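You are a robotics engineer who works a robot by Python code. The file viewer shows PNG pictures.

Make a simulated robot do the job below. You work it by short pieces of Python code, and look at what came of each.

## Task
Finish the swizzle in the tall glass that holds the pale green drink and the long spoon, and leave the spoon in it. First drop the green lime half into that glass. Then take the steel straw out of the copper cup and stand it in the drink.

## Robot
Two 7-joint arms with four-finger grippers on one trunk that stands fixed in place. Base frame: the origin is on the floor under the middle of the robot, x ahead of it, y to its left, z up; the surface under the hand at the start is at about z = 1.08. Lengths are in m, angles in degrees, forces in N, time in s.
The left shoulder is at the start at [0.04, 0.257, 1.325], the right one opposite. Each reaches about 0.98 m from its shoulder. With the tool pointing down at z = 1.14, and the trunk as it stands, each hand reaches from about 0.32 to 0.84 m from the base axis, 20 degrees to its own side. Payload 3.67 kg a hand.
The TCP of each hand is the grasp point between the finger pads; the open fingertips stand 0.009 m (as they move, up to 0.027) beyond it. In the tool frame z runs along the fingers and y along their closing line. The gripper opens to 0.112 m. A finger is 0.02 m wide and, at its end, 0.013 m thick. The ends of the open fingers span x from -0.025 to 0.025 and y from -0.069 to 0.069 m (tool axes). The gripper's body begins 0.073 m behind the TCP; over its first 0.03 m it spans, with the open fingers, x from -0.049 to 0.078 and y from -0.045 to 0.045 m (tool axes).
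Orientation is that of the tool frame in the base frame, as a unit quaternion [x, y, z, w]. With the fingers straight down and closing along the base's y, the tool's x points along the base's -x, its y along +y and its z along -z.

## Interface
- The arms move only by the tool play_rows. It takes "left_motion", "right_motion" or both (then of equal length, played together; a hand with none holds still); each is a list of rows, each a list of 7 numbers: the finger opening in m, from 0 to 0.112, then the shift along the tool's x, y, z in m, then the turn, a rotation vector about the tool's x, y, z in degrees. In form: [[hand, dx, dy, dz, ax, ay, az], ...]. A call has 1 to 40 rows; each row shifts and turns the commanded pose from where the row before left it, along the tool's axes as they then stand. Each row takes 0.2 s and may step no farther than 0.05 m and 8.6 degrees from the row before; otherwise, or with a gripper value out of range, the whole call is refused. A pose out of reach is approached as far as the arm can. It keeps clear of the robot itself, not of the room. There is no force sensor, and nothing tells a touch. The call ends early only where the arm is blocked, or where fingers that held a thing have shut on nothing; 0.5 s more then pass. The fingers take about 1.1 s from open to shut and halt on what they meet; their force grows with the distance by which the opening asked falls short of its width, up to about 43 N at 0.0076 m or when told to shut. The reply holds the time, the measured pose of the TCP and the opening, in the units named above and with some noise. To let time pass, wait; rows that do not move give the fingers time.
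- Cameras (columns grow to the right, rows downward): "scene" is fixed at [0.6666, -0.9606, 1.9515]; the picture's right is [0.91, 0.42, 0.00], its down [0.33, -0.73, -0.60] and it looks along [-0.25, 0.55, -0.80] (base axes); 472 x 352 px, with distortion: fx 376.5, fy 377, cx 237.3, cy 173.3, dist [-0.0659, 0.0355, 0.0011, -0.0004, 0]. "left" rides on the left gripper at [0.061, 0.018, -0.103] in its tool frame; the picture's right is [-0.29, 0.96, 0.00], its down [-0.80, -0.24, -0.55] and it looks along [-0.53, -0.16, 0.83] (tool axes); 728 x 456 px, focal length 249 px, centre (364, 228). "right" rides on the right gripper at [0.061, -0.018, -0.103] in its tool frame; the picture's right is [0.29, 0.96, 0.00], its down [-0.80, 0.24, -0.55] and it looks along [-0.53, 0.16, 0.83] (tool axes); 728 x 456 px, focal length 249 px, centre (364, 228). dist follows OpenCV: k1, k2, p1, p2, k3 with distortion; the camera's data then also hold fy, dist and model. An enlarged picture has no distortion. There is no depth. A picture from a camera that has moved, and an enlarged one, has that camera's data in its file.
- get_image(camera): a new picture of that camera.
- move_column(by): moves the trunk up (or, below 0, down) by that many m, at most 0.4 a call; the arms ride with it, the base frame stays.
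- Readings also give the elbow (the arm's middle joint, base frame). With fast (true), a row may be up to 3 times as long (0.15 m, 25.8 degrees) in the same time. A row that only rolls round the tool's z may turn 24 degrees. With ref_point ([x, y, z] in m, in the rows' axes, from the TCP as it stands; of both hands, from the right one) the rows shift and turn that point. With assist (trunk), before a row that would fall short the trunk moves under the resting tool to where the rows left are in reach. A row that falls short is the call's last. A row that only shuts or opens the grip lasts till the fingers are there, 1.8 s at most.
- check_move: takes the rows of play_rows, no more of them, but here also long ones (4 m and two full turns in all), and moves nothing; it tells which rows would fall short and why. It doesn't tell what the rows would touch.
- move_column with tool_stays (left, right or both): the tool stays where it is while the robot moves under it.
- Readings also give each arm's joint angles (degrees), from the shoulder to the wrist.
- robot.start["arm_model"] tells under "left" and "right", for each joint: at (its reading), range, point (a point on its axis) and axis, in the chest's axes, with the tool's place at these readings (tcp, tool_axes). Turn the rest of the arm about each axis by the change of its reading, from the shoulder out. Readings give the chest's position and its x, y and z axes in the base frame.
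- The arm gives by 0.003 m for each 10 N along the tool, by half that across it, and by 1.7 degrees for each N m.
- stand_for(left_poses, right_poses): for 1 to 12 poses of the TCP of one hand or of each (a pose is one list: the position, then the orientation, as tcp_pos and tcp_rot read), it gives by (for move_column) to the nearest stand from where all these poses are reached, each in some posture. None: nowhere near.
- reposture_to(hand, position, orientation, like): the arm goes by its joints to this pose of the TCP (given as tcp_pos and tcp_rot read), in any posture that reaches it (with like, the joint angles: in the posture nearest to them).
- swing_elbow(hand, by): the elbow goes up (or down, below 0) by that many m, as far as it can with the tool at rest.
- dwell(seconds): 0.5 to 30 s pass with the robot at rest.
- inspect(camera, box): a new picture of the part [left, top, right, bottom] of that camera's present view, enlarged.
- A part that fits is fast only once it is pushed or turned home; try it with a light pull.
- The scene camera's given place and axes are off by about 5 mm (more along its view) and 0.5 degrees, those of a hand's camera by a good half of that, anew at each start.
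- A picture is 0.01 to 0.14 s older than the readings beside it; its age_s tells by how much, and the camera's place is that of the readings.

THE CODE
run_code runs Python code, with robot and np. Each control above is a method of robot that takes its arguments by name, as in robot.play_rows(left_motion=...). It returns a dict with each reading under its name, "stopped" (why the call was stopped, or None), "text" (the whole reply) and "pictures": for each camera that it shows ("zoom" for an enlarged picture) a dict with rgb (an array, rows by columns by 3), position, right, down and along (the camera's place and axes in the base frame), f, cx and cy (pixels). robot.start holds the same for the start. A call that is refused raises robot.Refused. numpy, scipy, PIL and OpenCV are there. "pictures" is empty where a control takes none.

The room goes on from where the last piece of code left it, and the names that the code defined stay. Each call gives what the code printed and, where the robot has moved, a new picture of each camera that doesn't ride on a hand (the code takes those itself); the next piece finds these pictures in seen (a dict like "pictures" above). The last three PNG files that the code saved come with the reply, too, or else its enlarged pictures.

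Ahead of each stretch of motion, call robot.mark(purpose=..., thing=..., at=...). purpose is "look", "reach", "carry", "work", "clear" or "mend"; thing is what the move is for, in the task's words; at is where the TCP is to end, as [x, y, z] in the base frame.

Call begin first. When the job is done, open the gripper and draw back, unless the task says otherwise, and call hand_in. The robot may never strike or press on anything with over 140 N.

Request:
begin()

```text
The code runs in /workdir/runs/start0.
clock: 0.0
left_tcp_pos: [0.3519, -0.0181, 1.4259]
left_tcp_rot: [0.0, 1.0, 0.0, 0.0]
left_grip_width: 0.112
left_joint angles: [114.1, 19.5, -66.6, 102.5, -58.7, 113.1, -85.7]
left_elbow: [0.3459, 0.3462, 1.4755]
right_tcp_pos: [0.3336, -0.2576, 1.424]
right_tcp_rot: [0.0, 1.0, 0.0, -0.001]
right_grip_width: 0.1122
right_joint angles: [1.2, 124.5, 41.4, 120.2, -38.2, 101.5, -131.1]
right_elbow: [0.0576, -0.5372, 1.5421]
trunk travel left (down, up): [-0.445, 0.069]
chest position: [0.0043, -0.0016, 1.3244]
chest axes: [[1.0, 0.0, -0.0033], [0.0, 1.0, 0.0013], [0.0033, -0.0013, 1.0]]
at 0 s; pictures: scene
```

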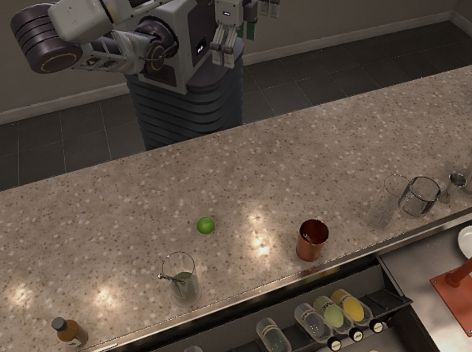

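```python
from PIL import Image
import json
print(robot.start.keys())
print(robot.start['text'])
print(json.dumps(robot.start['arm_model'],default=str))
def save(p,name,scale=1):
    im=Image.fromarray(p['rgb'])
    if scale!=1: im=im.resize((int(im.width*scale),int(im.height*scale)),Image.LANCZOS)
    im.save(name)
def meta(p): return {k:(np.round(v,4).tolist() if not isinstance(v,str) else v) for k,v in p.items() if k!='rgb'}
S0=robot.get_image(camera='scene')['pictures']['scene']; save(S0,'s.png',3); print(meta(S0))
L0=robot.get_image(camera='left')['pictures']['left']; save(L0,'l.png',2); print(meta(L0))
R0=robot.get_image(camera='right')['pictures']['right']; save(R0,'r.png',2); print(meta(R0))
```

```text
dict_keys(['stopped', 'text', 'clock', 'left_tcp_pos', 'left_tcp_rot', 'left_grip_width', 'left_joint angles', 'left_elbow', 'right_tcp_pos', 'right_tcp_rot', 'right_grip_width', 'right_joint angles', 'right_elbow', 'trunk travel left (down, up)', 'chest position', 'chest axes', 'pictures', 'arm_model'])
clock: 0.0
left_tcp_pos: [0.3519, -0.0181, 1.4259]
left_tcp_rot: [0.0, 1.0, 0.0, 0.0]
left_grip_width: 0.112
left_joint angles: [114.1, 19.5, -66.6, 102.5, -58.7, 113.1, -85.7]
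left_elbow: [0.3459, 0.3462, 1.4755]
right_tcp_pos: [0.3336, -0.2576, 1.424]
right_tcp_rot: [0.0, 1.0, 0.0, -0.001]
right_grip_width: 0.1122
right_joint angles: [1.2, 124.5, 41.4, 120.2, -38.2, 101.5, -131.1]
right_elbow: [0.0576, -0.5372, 1.5421]
trunk travel left (down, up): [-0.445, 0.069]
chest position: [0.0043, -0.0016, 1.3244]
chest axes: [[1.0, 0.0, -0.0033], [0.0, 1.0, 0.0013], [0.0033, -0.0013, 1.0]]
{"left": {"at": [114.06, 19.52, -66.63, 102.46, -58.7, 113.08, -85.68], "range": [[-66.0, 170.0], [-23.0, 147.0], [-147.0, 147.0], [2.0, 144.0], [-164.0, 164.0], [-115.0, 115.0], [-172.0, 172.0]], "point": [[0.0356, 0.1827, 0.0008], [0.0356, 0.2582, 0.0007], [0.1262, 0.2935, 0.0415], [0.3414, 0.3479, 0.1524], [0.3602, 0.2352, 0.2184], [0.3408, -0.0137, 0.3254], [0.3412, -0.0139, 0.2704]], "axis": [[0.0, -1.0, 0.0013], [-0.4107, 0.0011, 0.9118], [-0.8594, -0.3346, -0.3866], [0.4978, -0.3749, -0.7821], [0.0714, 0.9164, -0.3939], [0.9972, -0.075, 0.0063], [-0.0062, 0.0024, 1.0]], "slides": [false, false, false, false, false, false, false], "tcp": [0.3422, -0.0143, 0.1039], "tool_axes": [[-1.0, -0.0004, -0.0062], [-0.0004, 1.0, -0.0025], [0.0062, -0.0024, -1.0]]}, "right": {"at": [1.24, 124.47, 41.41, 120.24, -38.17, 101.47, -131.1], "range": [[-66.0, 170.0], [-23.0, 147.0], [-147.0, 147.0], [2.0, 144.0], [-164.0, 164.0], [-115.0, 115.0], [-172.0, 172.0]], "point": [[0.0356, -0.1794, 0.0013], [0.0356, -0.2549, 0.0014], [0.0341, -0.3417, 0.0611], [0.0544, -0.5322, 0.2188], [0.1482, -0.4547, 0.2696], [0.323, -0.254, 0.3242], [0.3233, -0.254, 0.2692]], "axis": [[0.0, -1.0, 0.0013], [-0.9997, 0.0, -0.025], [-0.0141, -0.8237, 0.5669], [-0.6767, 0.4253, 0.601], [0.6431, 0.7389, 0.2013], [-0.7535, 0.6574, -0.0054], [0.0058, -0.0016, -1.0]], "slides": [false, false, false, false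, false, false, false], "tcp": [0.3242, -0.2543, 0.1028], "tool_axes": [[-1.0, -0.0001, -0.0058], [-0.0001, 1.0, -0.0016], [0.0058, -0.0016, -1.0]]}}
{'position': [0.6666, -0.9606, 1.9515], 'right': [0.9083, 0.4182, 0.0], 'down': [0.3344, -0.7262, -0.6007], 'along': [-0.2512, 0.5456, -0.7995], 'f': 376.5, 'cx': 237.3, 'cy': 173.3, 'fy': 377.0, 'dist': [-0.0659, 0.0355, 0.0011, -0.0004, 0.0], 'model': 'radial', 'age_s': 0.127}
{'position': [0.29, 0.0003, 1.5271], 'right': [0.288, 0.9576, 0.0001], 'down': [0.7976, -0.24, 0.5535], 'along': [0.5301, -0.1594, -0.8329], 'f': 248.8, 'cx': 364.0, 'cy': 228.0, 'age_s': 0.023}
{'position': [0.2729, -0.2769, 1.5262], 'right': [-0.2881, 0.9576, 0.0017], 'down': [0.7976, 0.2389, 0.5538], 'along': [0.53, 0.1609, -0.8326], 'f': 248.8, 'cx': 364.0, 'cy': 228.0, 'age_s': 0.025}
at 0 s; pictures: s.png, l.png, r.png
```

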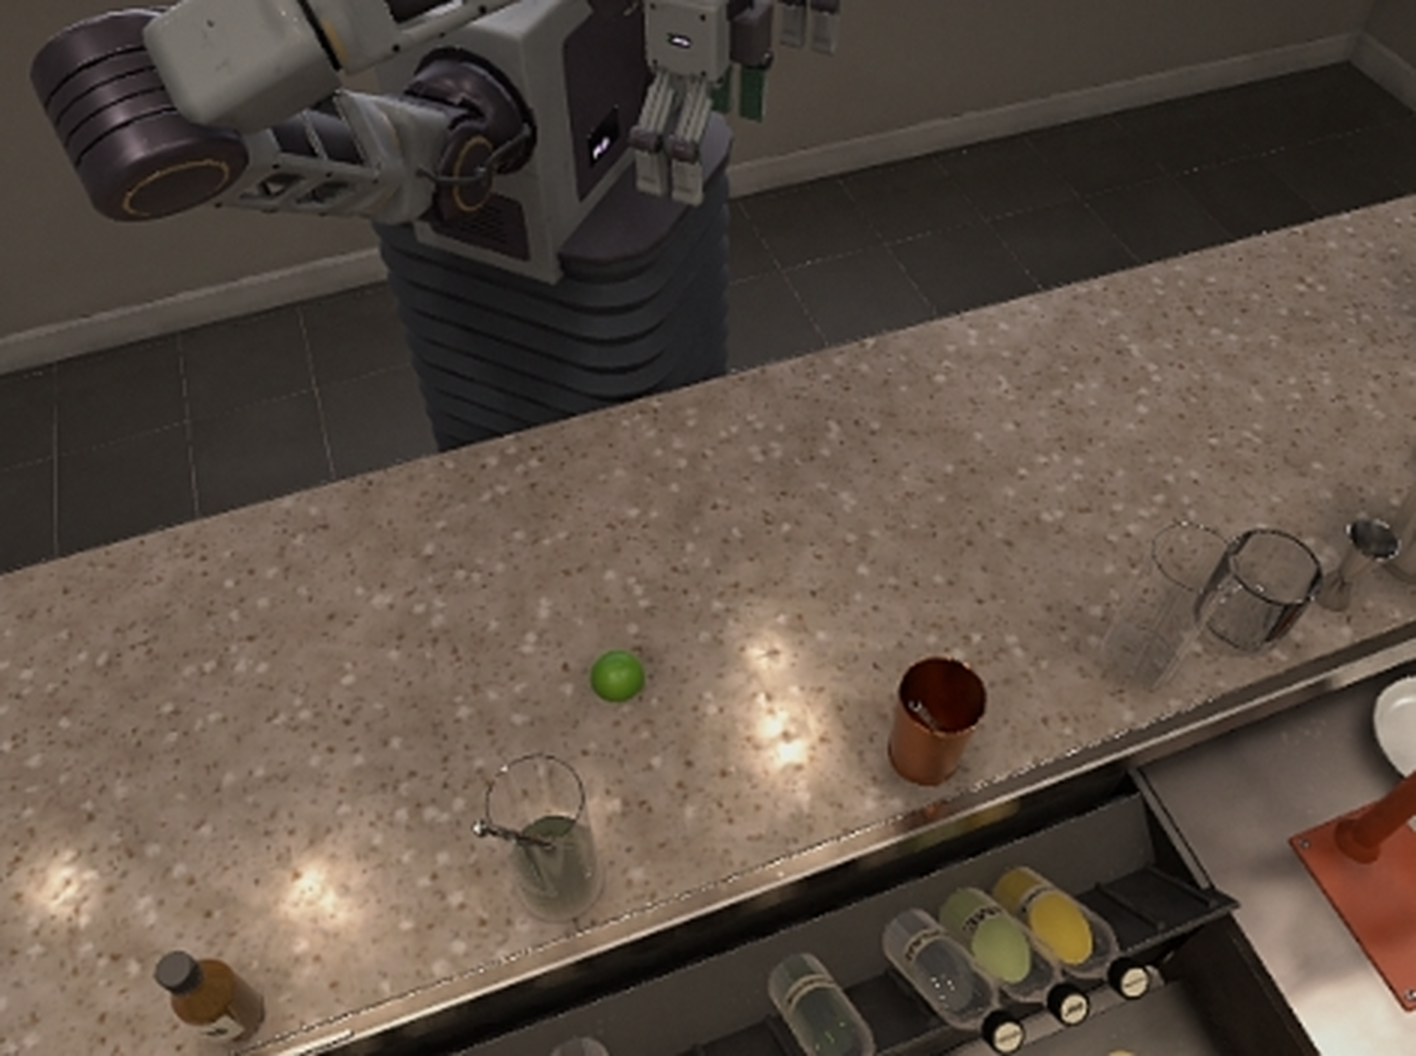

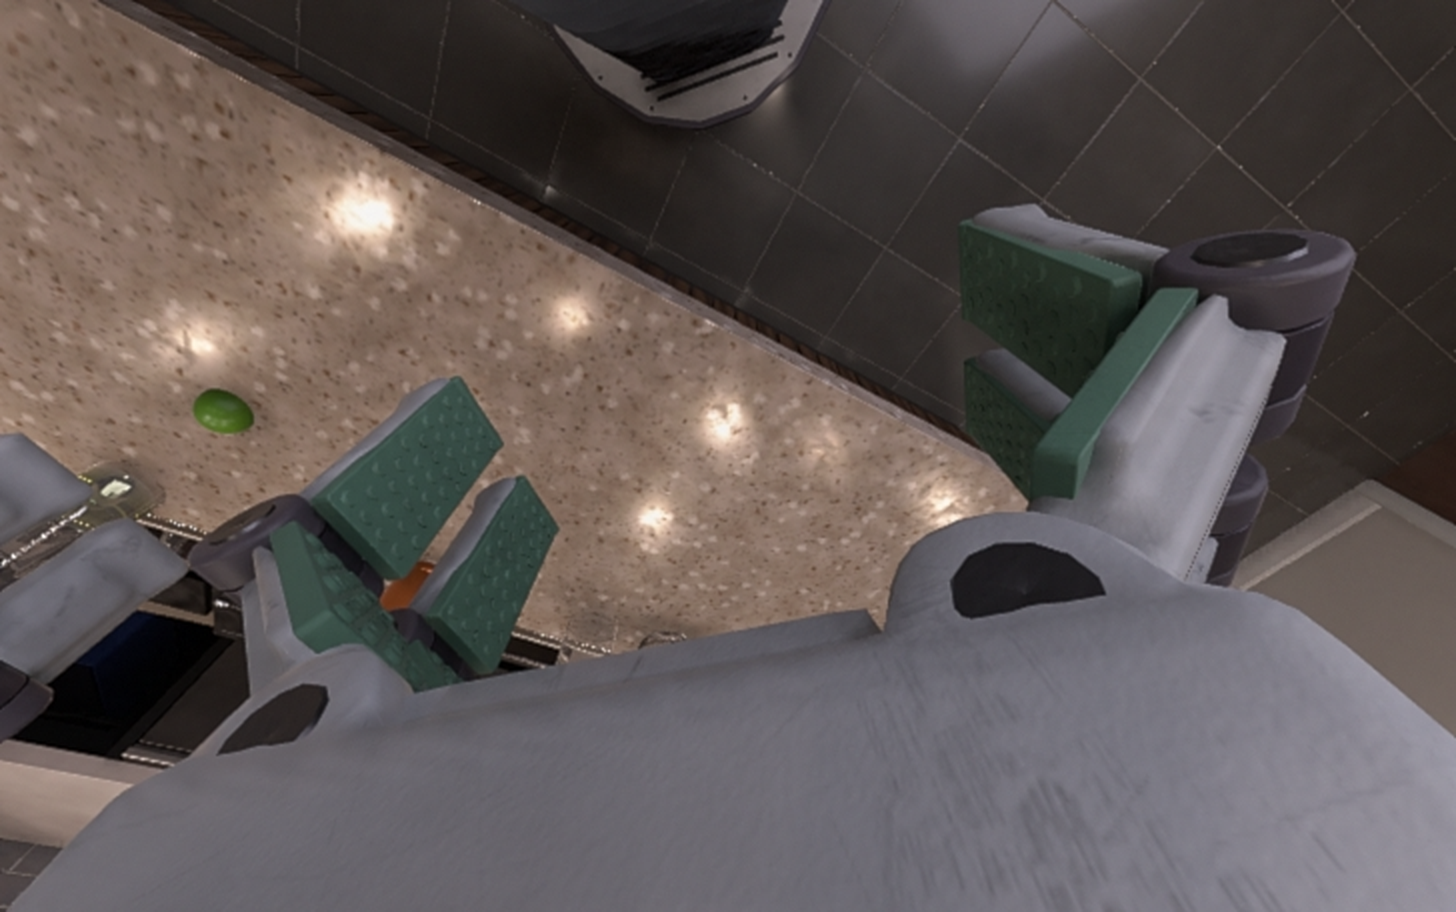

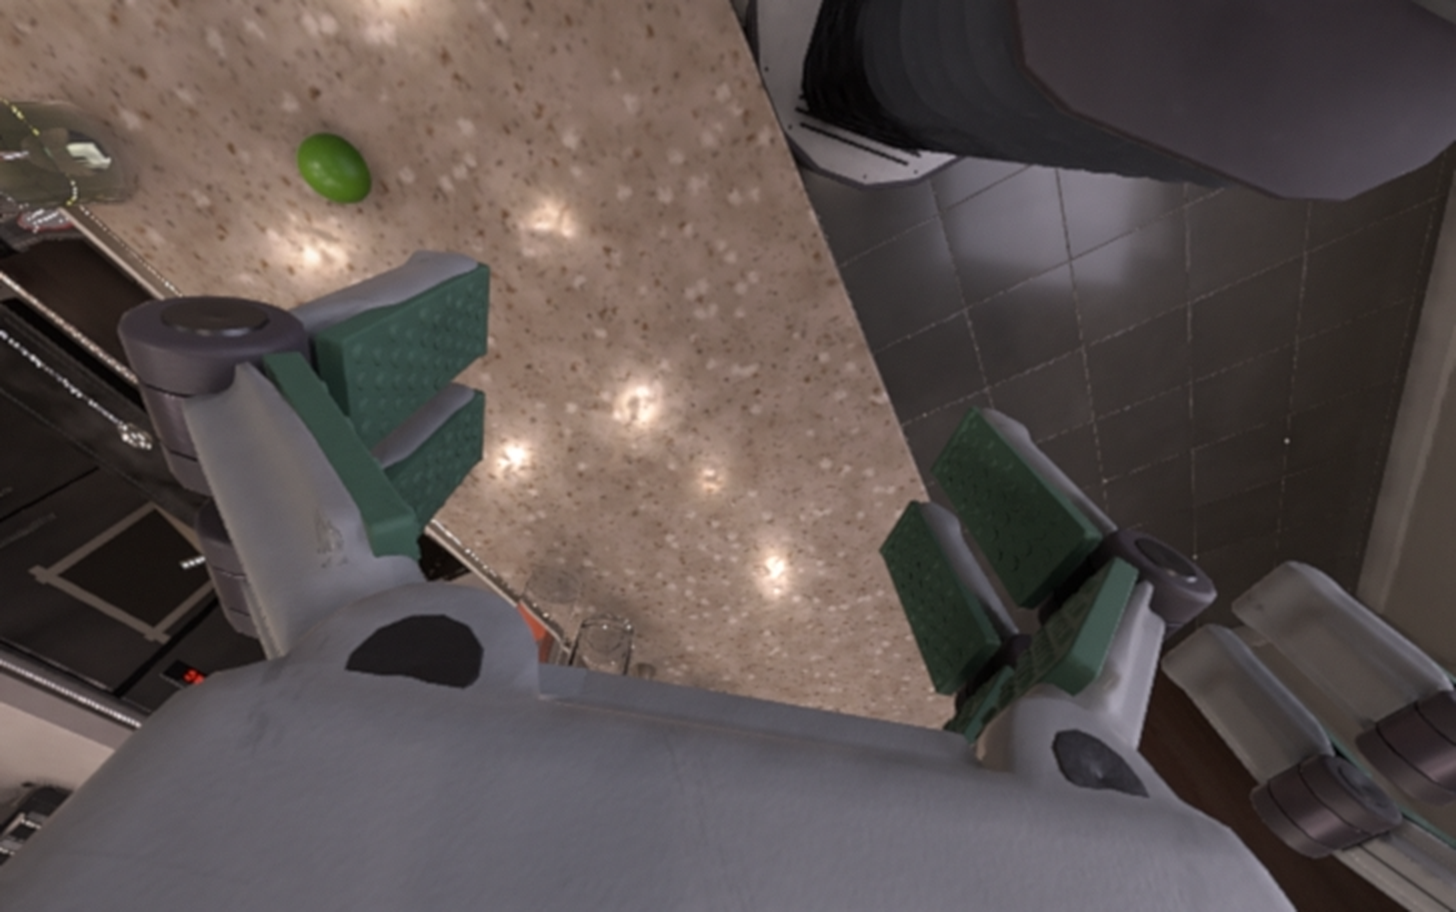

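```python
def zoom(cam,box,name=None):
    r=robot.inspect(camera=cam,box=box); p=r['pictures']['zoom']
    print(name,p['rgb'].shape,meta(p))
    if name: save(p,name)
    return p
Zg=zoom('scene',[145,240,215,315],'zg.png')
Zc=zoom('scene',[282,207,342,267],'zc.png')
Zl=zoom('scene',[176,196,236,256],'zl.png')
```

```text
zg.png (351, 472, 3) {'position': [0.6666, -0.9606, 1.9515], 'right': [0.9083, 0.4182, 0.0], 'down': [0.3344, -0.7262, -0.6007], 'along': [-0.2512, 0.5456, -0.7995], 'f': 1731.3, 'cx': 501.8, 'cy': -306.9, 'age_s': 0.127}
zc.png (351, 472, 3) {'position': [0.6666, -0.9606, 1.9515], 'right': [0.9083, 0.4182, 0.0], 'down': [0.3344, -0.7262, -0.6007], 'along': [-0.2512, 0.5456, -0.7995], 'f': 2176.7, 'cx': -198.6, 'cy': -194.6, 'age_s': 0.127}
zl.png (351, 472, 3) {'position': [0.6666, -0.9606, 1.9515], 'right': [0.9083, 0.4182, 0.0], 'down': [0.3344, -0.7262, -0.6007], 'along': [-0.2512, 0.5456, -0.7995], 'f': 2191.9, 'cx': 418.6, 'cy': -132.1, 'age_s': 0.127}
at 0 s; pictures: zg.png, zc.png, zl.png
```

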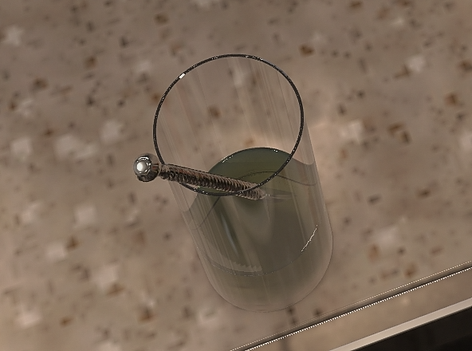

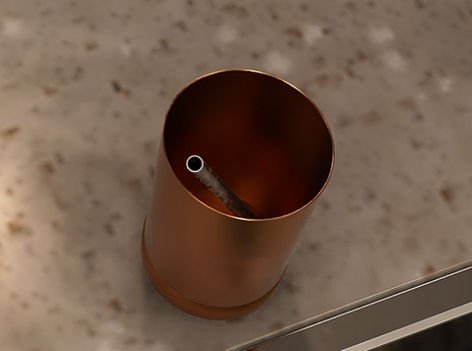

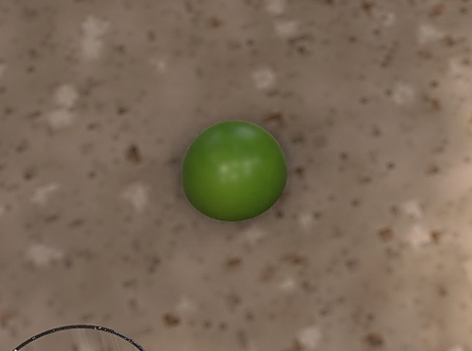

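```python
ZL1=zoom('left',[0,170,140,310],'a.png')
ZL2=zoom('left',[150,240,270,360],'b.png')
ZR1=zoom('right',[0,20,200,140],'c.png')
```

```text
a.png (456, 728, 3) {'position': [0.29, 0.0003, 1.5271], 'right': [0.288, 0.9576, 0.0001], 'down': [0.7976, -0.24, 0.5535], 'along': [0.5301, -0.1594, -0.8329], 'f': 810.5, 'cx': 1185.6, 'cy': 188.9, 'age_s': 0.023}
b.png (456, 728, 3) {'position': [0.29, 0.0003, 1.5271], 'right': [0.288, 0.9576, 0.0001], 'down': [0.7976, -0.24, 0.5535], 'along': [0.5301, -0.1594, -0.8329], 'f': 945.6, 'cx': 949.2, 'cy': -45.6, 'age_s': 0.023}
c.png (456, 728, 3) {'position': [0.2729, -0.2769, 1.5262], 'right': [-0.2881, 0.9576, 0.0017], 'down': [0.7976, 0.2389, 0.5538], 'along': [0.53, 0.1609, -0.8326], 'f': 905.8, 'cx': 1325.0, 'cy': 766.7, 'age_s': 0.025}
at 0 s; pictures: a.png, b.png, c.png
```

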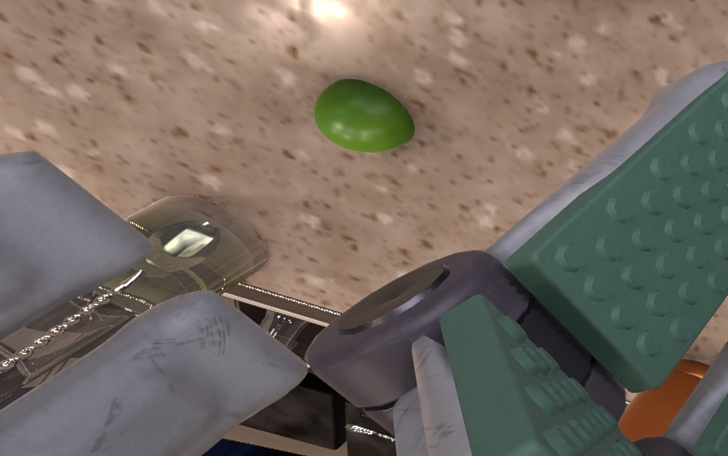

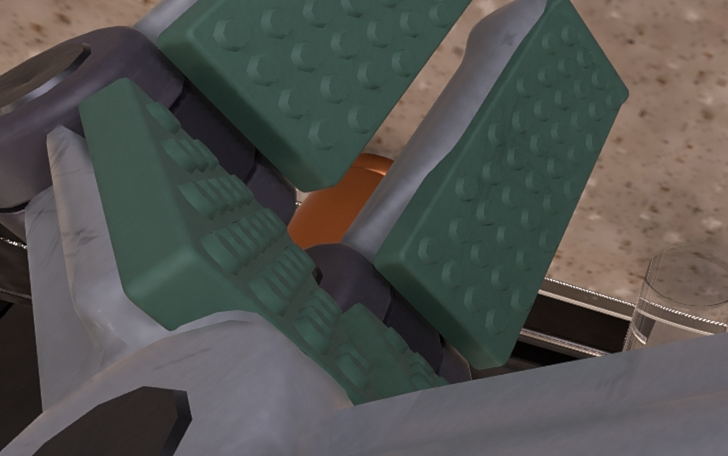

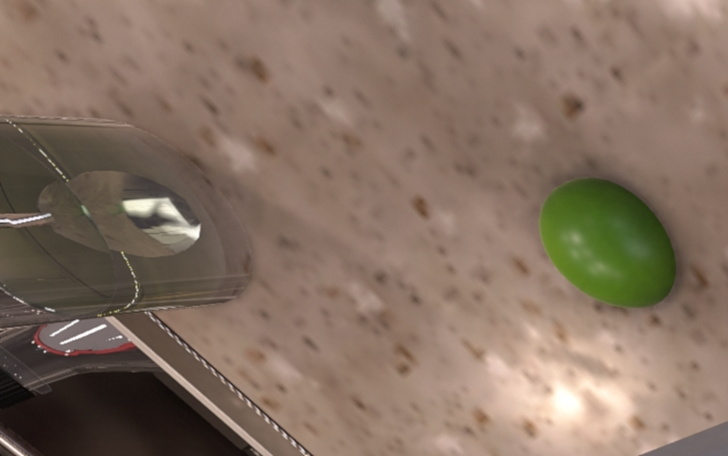

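```python
import cv2
from scipy.optimize import least_squares
from scipy.spatial.transform import Rotation as Rot, Slerp
def ray(p,u,v):
    if 'dist' in p and p['dist'] is not None:
        K=np.array([[p['f'],0,p['cx']],[0,p.get('fy',p['f']),p['cy']],[0,0,1]])
        x,y=cv2.undistortPoints(np.array([[[u,v]]],float),K,np.array(p['dist'],float))[0,0]
    else: x,y=(u-p['cx'])/p['f'],(v-p['cy'])/p['f']
    d=x*np.array(p['right'])+y*np.array(p['down'])+np.array(p['along'])
    return np.array(p['position']),d/np.linalg.norm(d)
def proj(p,X):
    X=np.atleast_2d(X)-np.array(p['position'])
    c=np.stack([X@np.array(p[k]) for k in('right','down','along')],1)
    if 'dist' in p and p['dist'] is not None:
        K=np.array([[p['f'],0,p['cx']],[0,p.get('fy',p['f']),p['cy']],[0,0,1]])
        return cv2.projectPoints(c,np.zeros(3),np.zeros(3),K,np.array(p['dist'],float))[0][:,0]
    return np.stack([p['cx']+p['f']*c[:,0]/c[:,2],p['cy']+p['f']*c[:,1]/c[:,2]],1)
def onz(p,u,v,z):
    o,d=ray(p,u,v); return o+d*(z-o[2])/d[2]
def tri(obs):
    A=np.zeros((3,3));b=np.zeros(3);rs=[]
    for p,u,v in obs:
        o,d=ray(p,u,v);M=np.eye(3)-np.outer(d,d);A+=M;b+=M@o;rs.append((o,M))
    X=np.linalg.solve(A,b)
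    return X,[round(float(np.linalg.norm(M@(X-o))),4) for o,M in rs]
np.set_printoptions(precision=4,suppress=True)
print('lime',tri([(Zl,234,171),(ZL1,364,116),(ZR1,608,243)]))
print('lime',tri([(ZL1,364,116),(ZR1,608,243)]))
for z in (1.08,1.09): print(onz(Zl,234,171,z),onz(ZL1,364,116,z),onz(ZR1,608,243,z), np.linalg.norm(onz(Zl,182,173,z)-onz(Zl,287,173,z)))
def circ(P):
    P=np.array(P)[:,:2]; A=np.c_[2*P,np.ones(len(P))]; s=np.linalg.lstsq(A,(P**2).sum(1),rcond=None)[0]
    r=np.sqrt(s[2]+s[0]**2+s[1]**2); return s[:2],round(r,4),np.round(np.abs(np.linalg.norm(P-s[:2],axis=1)-r).max(),4)
grim=[(237,55),(181,76),(154,130),(212,194),(270,179),(302,115),(285,76)]
for z in (1.2,1.22,1.23,1.24,1.25,1.26): print('glass rim',z,circ([onz(Zg,u,v,z) for u,v in grim]))
print('glass base',circ([onz(Zg,u,v,1.08) for u,v in [(212,285),(235,305),(265,311),(300,301),(325,275),(333,245)]]))
crim=[(237,69),(185,88),(163,135),(190,191),(255,219),(310,203),(335,150),(305,95)]
for z in (1.16,1.18,1.19,1.2,1.21,1.22): print('cup rim',z,circ([onz(Zc,u,v,z) for u,v in crim]))
print('cup base',circ([onz(Zc,u,v,1.08) for u,v in [(141,250),(152,285),(180,311),(215,320),(255,312),(276,291)]]))
for n,p in (('zg',Zg),('zc',Zc),('zl',ZL1)): save(p,n+'.png',3 if n!='zl' else 2)
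```

```text
lime (array([ 0.3833, -0.5581,  1.082 ]), [0.0061, 0.0093, 0.0039])
lime (array([ 0.3791, -0.5541,  1.0881]), [0.0063, 0.0063])
[ 0.3887 -0.5558  1.08  ] [ 0.3743 -0.5611  1.08  ] [ 0.3877 -0.5611  1.08  ] 0.04727129357058079
[ 0.3919 -0.5604  1.09  ] [ 0.3724 -0.5486  1.09  ] [ 0.3851 -0.5548  1.09  ] 0.04672888056346
glass rim 1.2 (array([ 0.4198, -0.7237]), np.float64(0.0337), np.float64(0.0002))
glass rim 1.22 (array([ 0.4264, -0.73  ]), np.float64(0.0328), np.float64(0.0002))
glass rim 1.23 (array([ 0.4296, -0.7331]), np.float64(0.0323), np.float64(0.0002))
glass rim 1.24 (array([ 0.4329, -0.7363]), np.float64(0.0319), np.float64(0.0002))
glass rim 1.25 (array([ 0.4362, -0.7395]), np.float64(0.0314), np.float64(0.0001))
glass rim 1.26 (array([ 0.4395, -0.7426]), np.float64(0.031), np.float64(0.0001))
glass base (array([ 0.4318, -0.7342]), np.float64(0.0331), np.float64(0.0003))
cup rim 1.16 (array([ 0.6553, -0.5003]), np.float64(0.0344), np.float64(0.0004))
cup rim 1.18 (array([ 0.6556, -0.5119]), np.float64(0.0335), np.float64(0.0004))
cup rim 1.19 (array([ 0.6557, -0.5177]), np.float64(0.0331), np.float64(0.0004))
cup rim 1.2 (array([ 0.6559, -0.5235]), np.float64(0.0326), np.float64(0.0004))
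cup rim 1.21 (array([ 0.656 , -0.5293]), np.float64(0.0322), np.float64(0.0004))
cup rim 1.22 (array([ 0.6561, -0.5351]), np.float64(0.0318), np.float64(0.0004))
cup base (array([ 0.6562, -0.5126]), np.float64(0.0307), np.float64(0.0004))
at 0 s; pictures: zg.png, zc.png, zl.png
```

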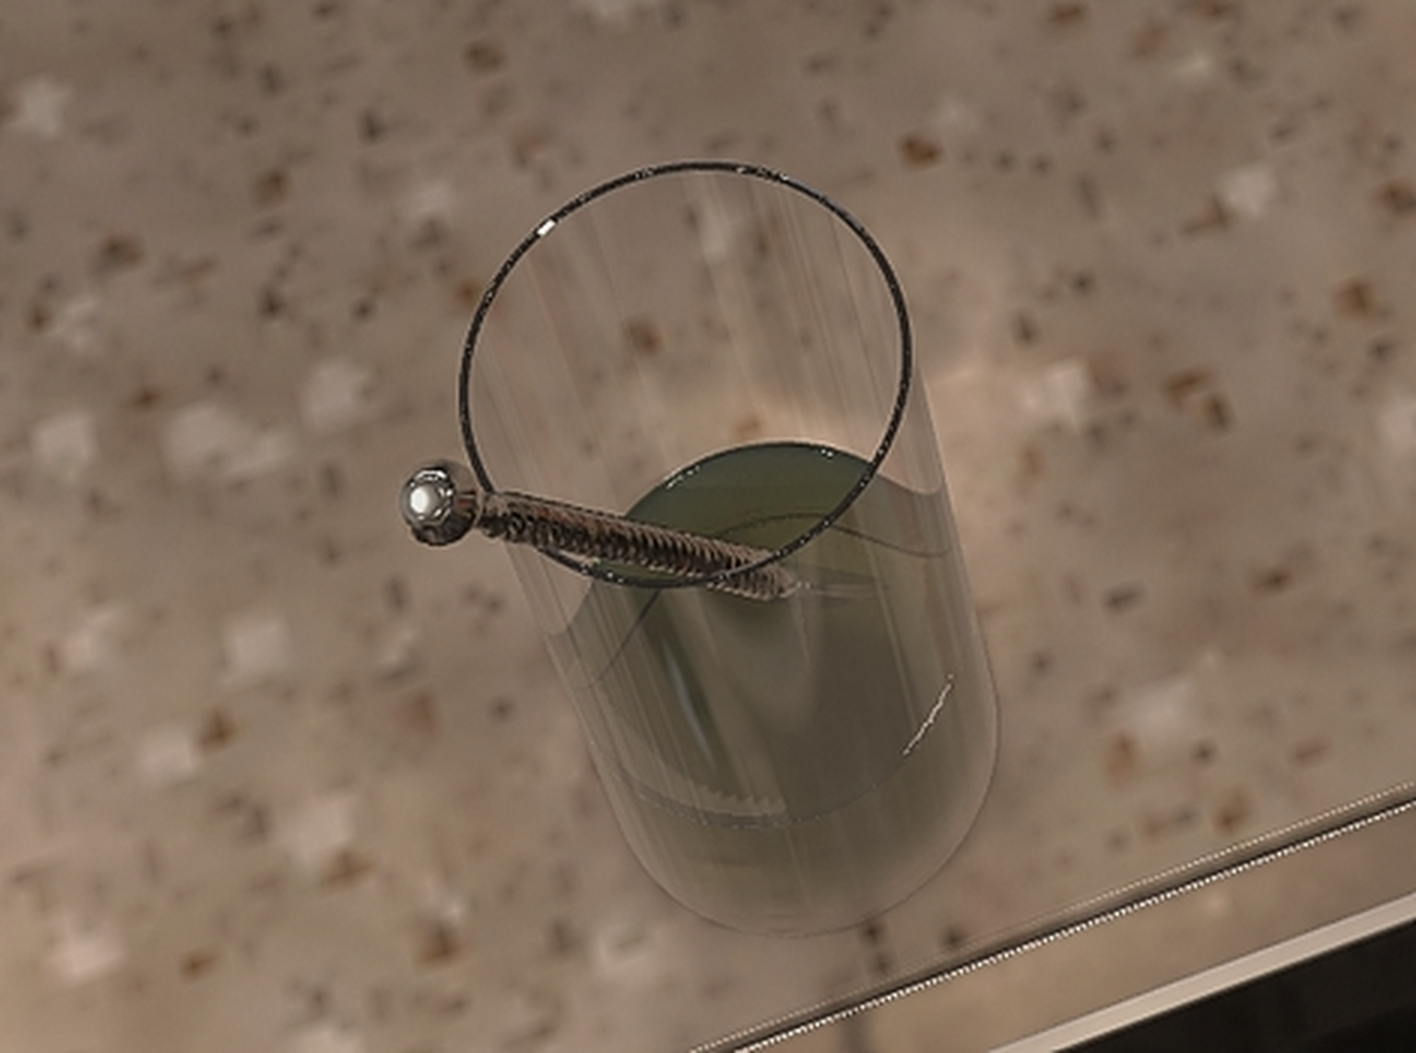

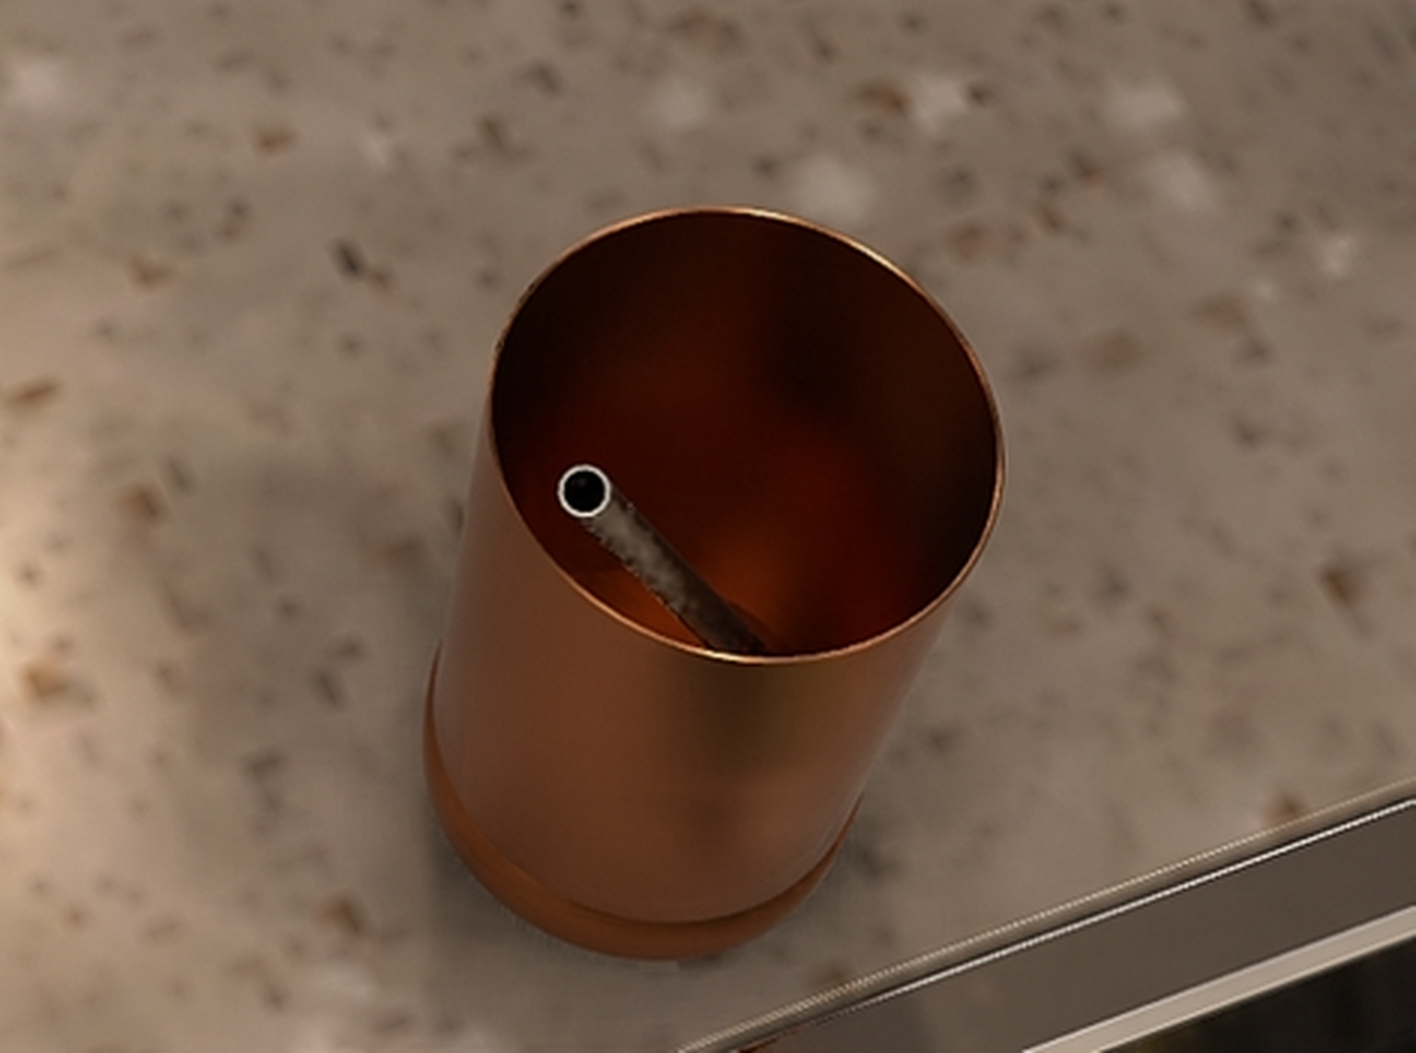

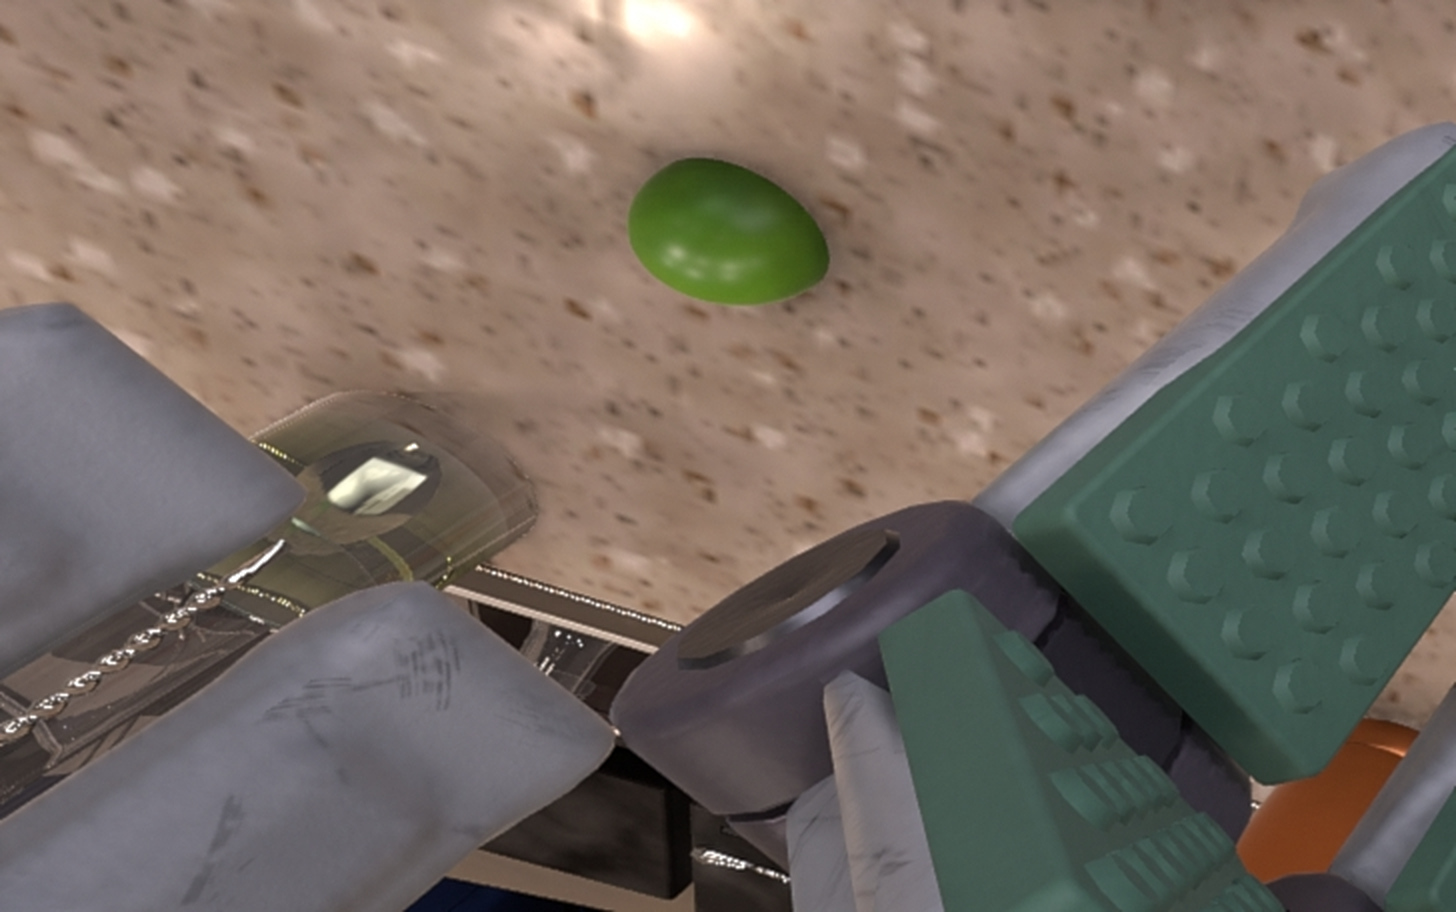

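```python
ZR2=zoom('right',[50,245,170,320],'a.png')
ZL3=zoom('left',[0,220,110,300],'b.png')
ZR3=zoom('right',[130,110,290,290],'c.png')
```

```text
a.png (456, 728, 3) {'position': [0.2729, -0.2769, 1.5262], 'right': [-0.2881, 0.9576, 0.0017], 'down': [0.7976, 0.2389, 0.5538], 'along': [0.53, 0.1609, -0.8326], 'f': 1509.6, 'cx': 1904.9, 'cy': -102.6, 'age_s': 0.025}
b.png (456, 728, 3) {'position': [0.29, 0.0003, 1.5271], 'right': [0.288, 0.9576, 0.0001], 'down': [0.7976, -0.24, 0.5535], 'along': [0.5301, -0.1594, -0.8329], 'f': 1418.4, 'cx': 2074.8, 'cy': 45.6, 'age_s': 0.023}
c.png (456, 728, 3) {'position': [0.2729, -0.2769, 1.5262], 'right': [-0.2881, 0.9576, 0.0017], 'down': [0.7976, 0.2389, 0.5538], 'along': [0.53, 0.1609, -0.8326], 'f': 630.4, 'cx': 754.1, 'cy': 298.9, 'age_s': 0.025}
at 0 s; pictures: a.png, b.png, c.png
```

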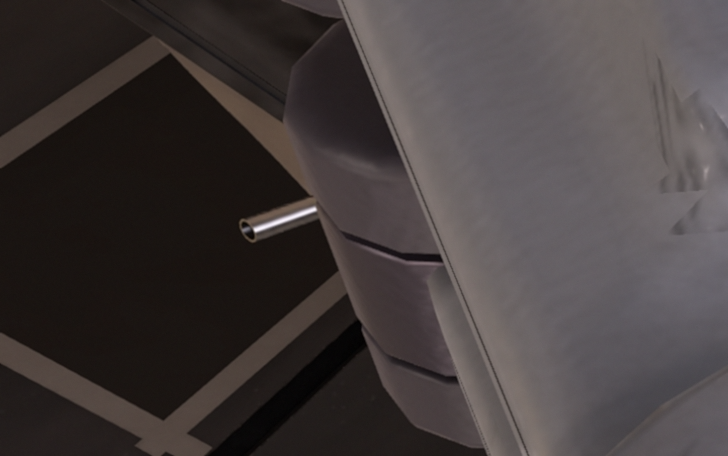

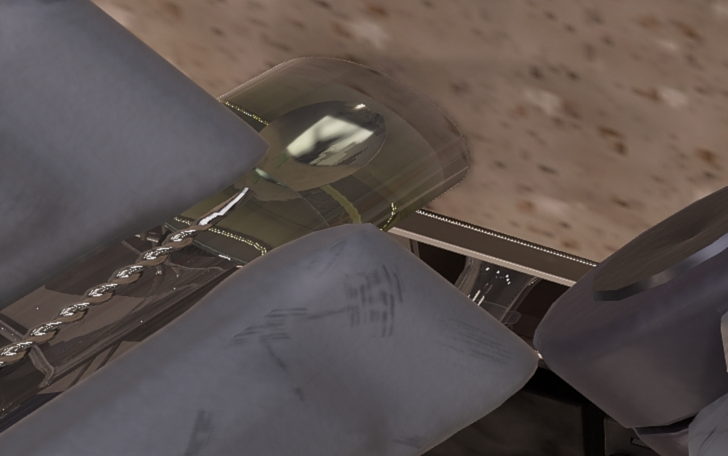

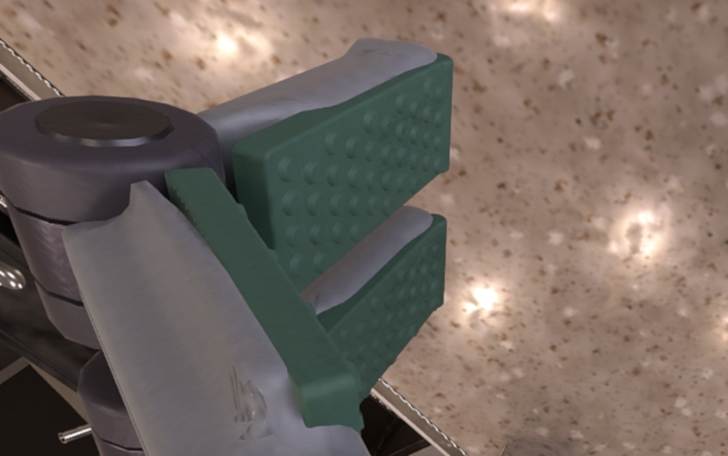

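```python
def plane(p,a,b):
    o,d1=ray(p,*a);_,d2=ray(p,*b);n=np.cross(d1,d2);n/=np.linalg.norm(n);return n,n@o
def line_at(pl,z):
    A=np.array([n[:2] for n,_ in pl]);b=np.array([c-n[2]*z for n,c in pl]);return np.r_[np.linalg.lstsq(A,b,rcond=None)[0],z]
print('straw top',tri([(Zc,195,163.3),(ZR2,248,230)]))
pl=[plane(Zc,(195,163.3),(244,215)),plane(ZR2,(248,230),(316,208))]
for z in (1.085,1.18,1.26): print(line_at(pl,z))
pl=[plane(Zg,(146,167.5),(255,192)),plane(ZL3,(5,357),(200,227))]
for z in (1.09,1.15,1.236,1.3,1.38): print('spoon',line_at(pl,z), proj(Zg,line_at(pl,z)))
# pad geometry
def pose(r,h='right'): return np.array(r[h+'_tcp_pos']),Rot.from_quat(r[h+'_tcp_rot'])
P0,Q0=pose(robot.start)
def in_tool_y(p,u,v,y,P,Q):
    o,d=ray(p,u,v);o=Q.inv().apply(o-P);d=Q.inv().apply(d);return o+d*(y-o[1])/d[1]
for uv in [(453,57),(451,170),(445,216),(444,305),(268,152)]: print(uv,in_tool_y(ZR3,*uv,-0.056,P0,Q0))
for uv in [(973,408),(932,468),(913,502),(880,549),(1097,543),(1020,606),(945,693)]: print(uv,in_tool_y(R0,uv[0]/2,uv[1]/2,0.056,P0,Q0))
```

```text
straw top (array([ 0.6422, -0.5794,  1.2689]), [0.0001, 0.0001])
[ 0.695  -0.5089  1.085 ]
[ 0.6674 -0.5451  1.18  ]
[ 0.6442 -0.5755  1.26  ]
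spoon [ 0.4105 -0.7164  1.09  ] [[246.9027 190.2527]]
spoon [ 0.4176 -0.7357  1.15  ] [[224.8345 185.2911]]
spoon [ 0.4277 -0.7633  1.236 ] [[186.9322 176.7694]]
spoon [ 0.4352 -0.7839  1.3   ] [[152.4336 169.013 ]]
spoon [ 0.4446 -0.8096  1.38  ] [[ 98.8281 156.9608]]
(453, 57) [ 0.0265 -0.056  -0.0033]
(451, 170) [ 0.0075 -0.056  -0.0025]
(445, 216) [-0.0004 -0.056  -0.0044]
(444, 305) [-0.0203 -0.056  -0.0035]
(268, 152) [ 0.028  -0.056  -0.0463]
(973, 408) [0.0222 0.056  0.0072]
(932, 468) [0.0026 0.056  0.008 ]
(913, 502) [-0.0087  0.056   0.0069]
(880, 549) [-0.0287  0.056   0.0079]
(1097, 543) [ 0.0232  0.056  -0.0416]
(1020, 606) [ 0.0038  0.056  -0.0392]
(945, 693) [-0.0245  0.056  -0.0405]
at 0 s; pictures: none, as the robot has not moved
```

```python
from scipy.interpolate import CubicSpline, PchipInterpolator
DOWN=Rot.from_quat([0,1,0,0])
def ori(az,tilt=0,roll=0):
    # tool -x toward azimuth az; tilt swings tool z from straight down toward az
    return Rot.from_euler('z',az,degrees=True)*Rot.from_euler('y',-tilt,degrees=True)*DOWN*Rot.from_euler('z',roll,degrees=True)
cur={'P':P0.copy(),'Q':Q0,'g':0.112}
def to_rows(Ps,Qs,gs,P=None,Q=None):
    P=cur['P'] if P is None else P;Q=cur['Q'] if Q is None else Q;rows=[]
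    for p,q,g in zip(Ps,Qs,gs):
        rows.append([float(g)]+Q.inv().apply(p-P).tolist()+(Q.inv()*q).as_rotvec(degrees=True).tolist());P,Q=p,q
    return rows
def bez(C,t):
    C=[np.array(c,float) for c in C]
    while len(C)>1: C=[(1-t)*a+t*b for a,b in zip(C[:-1],C[1:])]
    return C[0]
def ease(n,a=0.3):
    t=(np.arange(n)+0.5)/n; v=np.minimum(1,np.minimum(t,1-t)/a); v=np.sin(v*np.pi/2); s=np.cumsum(v); return s/s[-1]
def path(ctrl,Q1,g1,n,rot=(0,1),gr=(0,1),P=None,Q=None,g=None):
    P=cur['P'] if P is None else P;Q=cur['Q'] if Q is None else Q;g=cur['g'] if g is None else g
    ts=np.linspace(0,1,400);B=np.array([bez([P]+list(ctrl),t) for t in ts]);L=np.r_[0,np.cumsum(np.linalg.norm(np.diff(B,axis=0),axis=1))]
    L=L/L[-1] if L[-1]>1e-9 else ts
    s=ease(n);Ps=[np.array([np.interp(x,L,B[:,k]) for k in range(3)]) for x in s]
    rv=(Q.inv()*Q1).as_rotvec();f=lambda x,r:float(np.clip((x-r[0])/(r[1]-r[0]),0,1))
    return Ps,[Q*Rot.from_rotvec(rv*f(x,rot)) for x in s],[g+(g1-g)*f(x,gr) for x in s]
def stats(rows):
    r=np.array(rows);print('rows',len(r),'max step',np.linalg.norm(r[:,1:4],axis=1).max().round(4),'max turn',np.linalg.norm(r[:,4:],axis=1).max().round(2))
def check(tr):
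    rows=to_rows(*tr);stats(rows);print(robot.check_move(right_motion=rows)['text'])
def play(tr):
    global last
    rows=to_rows(*tr);stats(rows);r=robot.play_rows(right_motion=rows);last=r
    cur.update(P=np.array(tr[0][-1]),Q=tr[1][-1],g=tr[2][-1])
    P,Q=pose(r);print('stopped',r['stopped'],'| clock',r['clock'],'pos',P,'err',P-cur['P'],'roterr',(cur['Q'].inv()*Q).as_rotvec(degrees=True),'grip',r['right_grip_width'],'joints',r['right_joint angles'],'elbow',r['right_elbow'])
    return r
lime=np.array([0.388,-0.557,1.08])
tr=path([[0.37,-0.48,1.40],[0.388,-0.557,1.30],[0.388,-0.557,1.17]],ori(-70),0.07,16,rot=(0,0.92),gr=(0.1,0.8))
check(tr)
print(robot.get_image(camera='right')['text'])
```

```text
rows 16 max step 0.0352 max turn 6.07
every row is in reach
taken
at 0 s; pictures: scene
```

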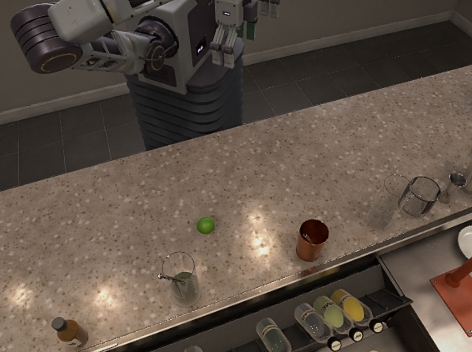

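```python
def zq(cam,box): return robot.inspect(camera=cam,box=[int(b) for b in box])['pictures']['zoom']
def mosaic(cam,k=3,region=None):
    # stitched, undistorted, enlarged picture
    base=robot.get_image(camera=cam)['pictures'][cam];H,W=base['rgb'].shape[:2]
    out={kk:base[kk] for kk in('position','right','down','along')};out.update(f=base['f']*k,cx=base['cx']*k,cy=base['cy']*k)
    img=np.zeros((H*k,W*k,3),np.uint8);w,h=W/k,H/k
    x0,y0,x1,y1=region or (0,0,W,H)
    for y in np.linspace(y0,y1-h,max(1,int(np.ceil((y1-y0-h)/(h*0.9)))+1)):
        for x in np.linspace(x0,x1-w,max(1,int(np.ceil((x1-x0-w)/(w*0.9)))+1)):
            z=zq(cam,[max(x,0),max(y,0),min(x+w,W),min(y+h,H)]);s=out['f']/z['f']
            M=np.array([[s,0,out['cx']-s*z['cx']],[0,s,out['cy']-s*z['cy']]])
            a=cv2.warpAffine(z['rgb'],M,(W*k,H*k),flags=cv2.INTER_CUBIC,borderMode=cv2.BORDER_REPLICATE);m=cv2.warpAffine(np.full(z['rgb'].shape[:2],255,np.uint8),M,(W*k,H*k))>250
            img[m]=a[m]
    out['rgb']=img;return out
MR0=mosaic('right',3);MS0=mosaic('scene',4)
views=[(MR0,P0,Q0)]
robot.mark(purpose='reach',thing='green lime half',at=[0.388,-0.557,1.106])
r=play(tr)
MR1=mosaic('right',3);views.append((MR1,*pose(r)))
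save(MR1,'a.png',0.75);save(MS0,'b.png',0.9)
Z=zoom('scene',[140,130,280,250],'c.png')
```

```text
rows 16 max step 0.0352 max turn 6.07
stopped None | clock 4.3 pos [ 0.3857 -0.5568  1.1718] err [-0.0023  0.0002  0.0018] roterr [ 0.0281 -0.1596  0.2094] grip 0.0699 joints [30.5, 117.9, -35.8, 115.3, -69.4, 78.2, -102.1] elbow [-0.0127, -0.5762, 1.4644]
c.png (351, 472, 3) {'position': [0.6666, -0.9606, 1.9515], 'right': [0.9083, 0.4182, 0.0], 'down': [0.3344, -0.7262, -0.6007], 'along': [-0.2512, 0.5456, -0.7995], 'f': 1096.0, 'cx': 316.0, 'cy': 126.4, 'age_s': 0.079}
at 4 s; pictures: scene, a.png, b.png, c.png
```

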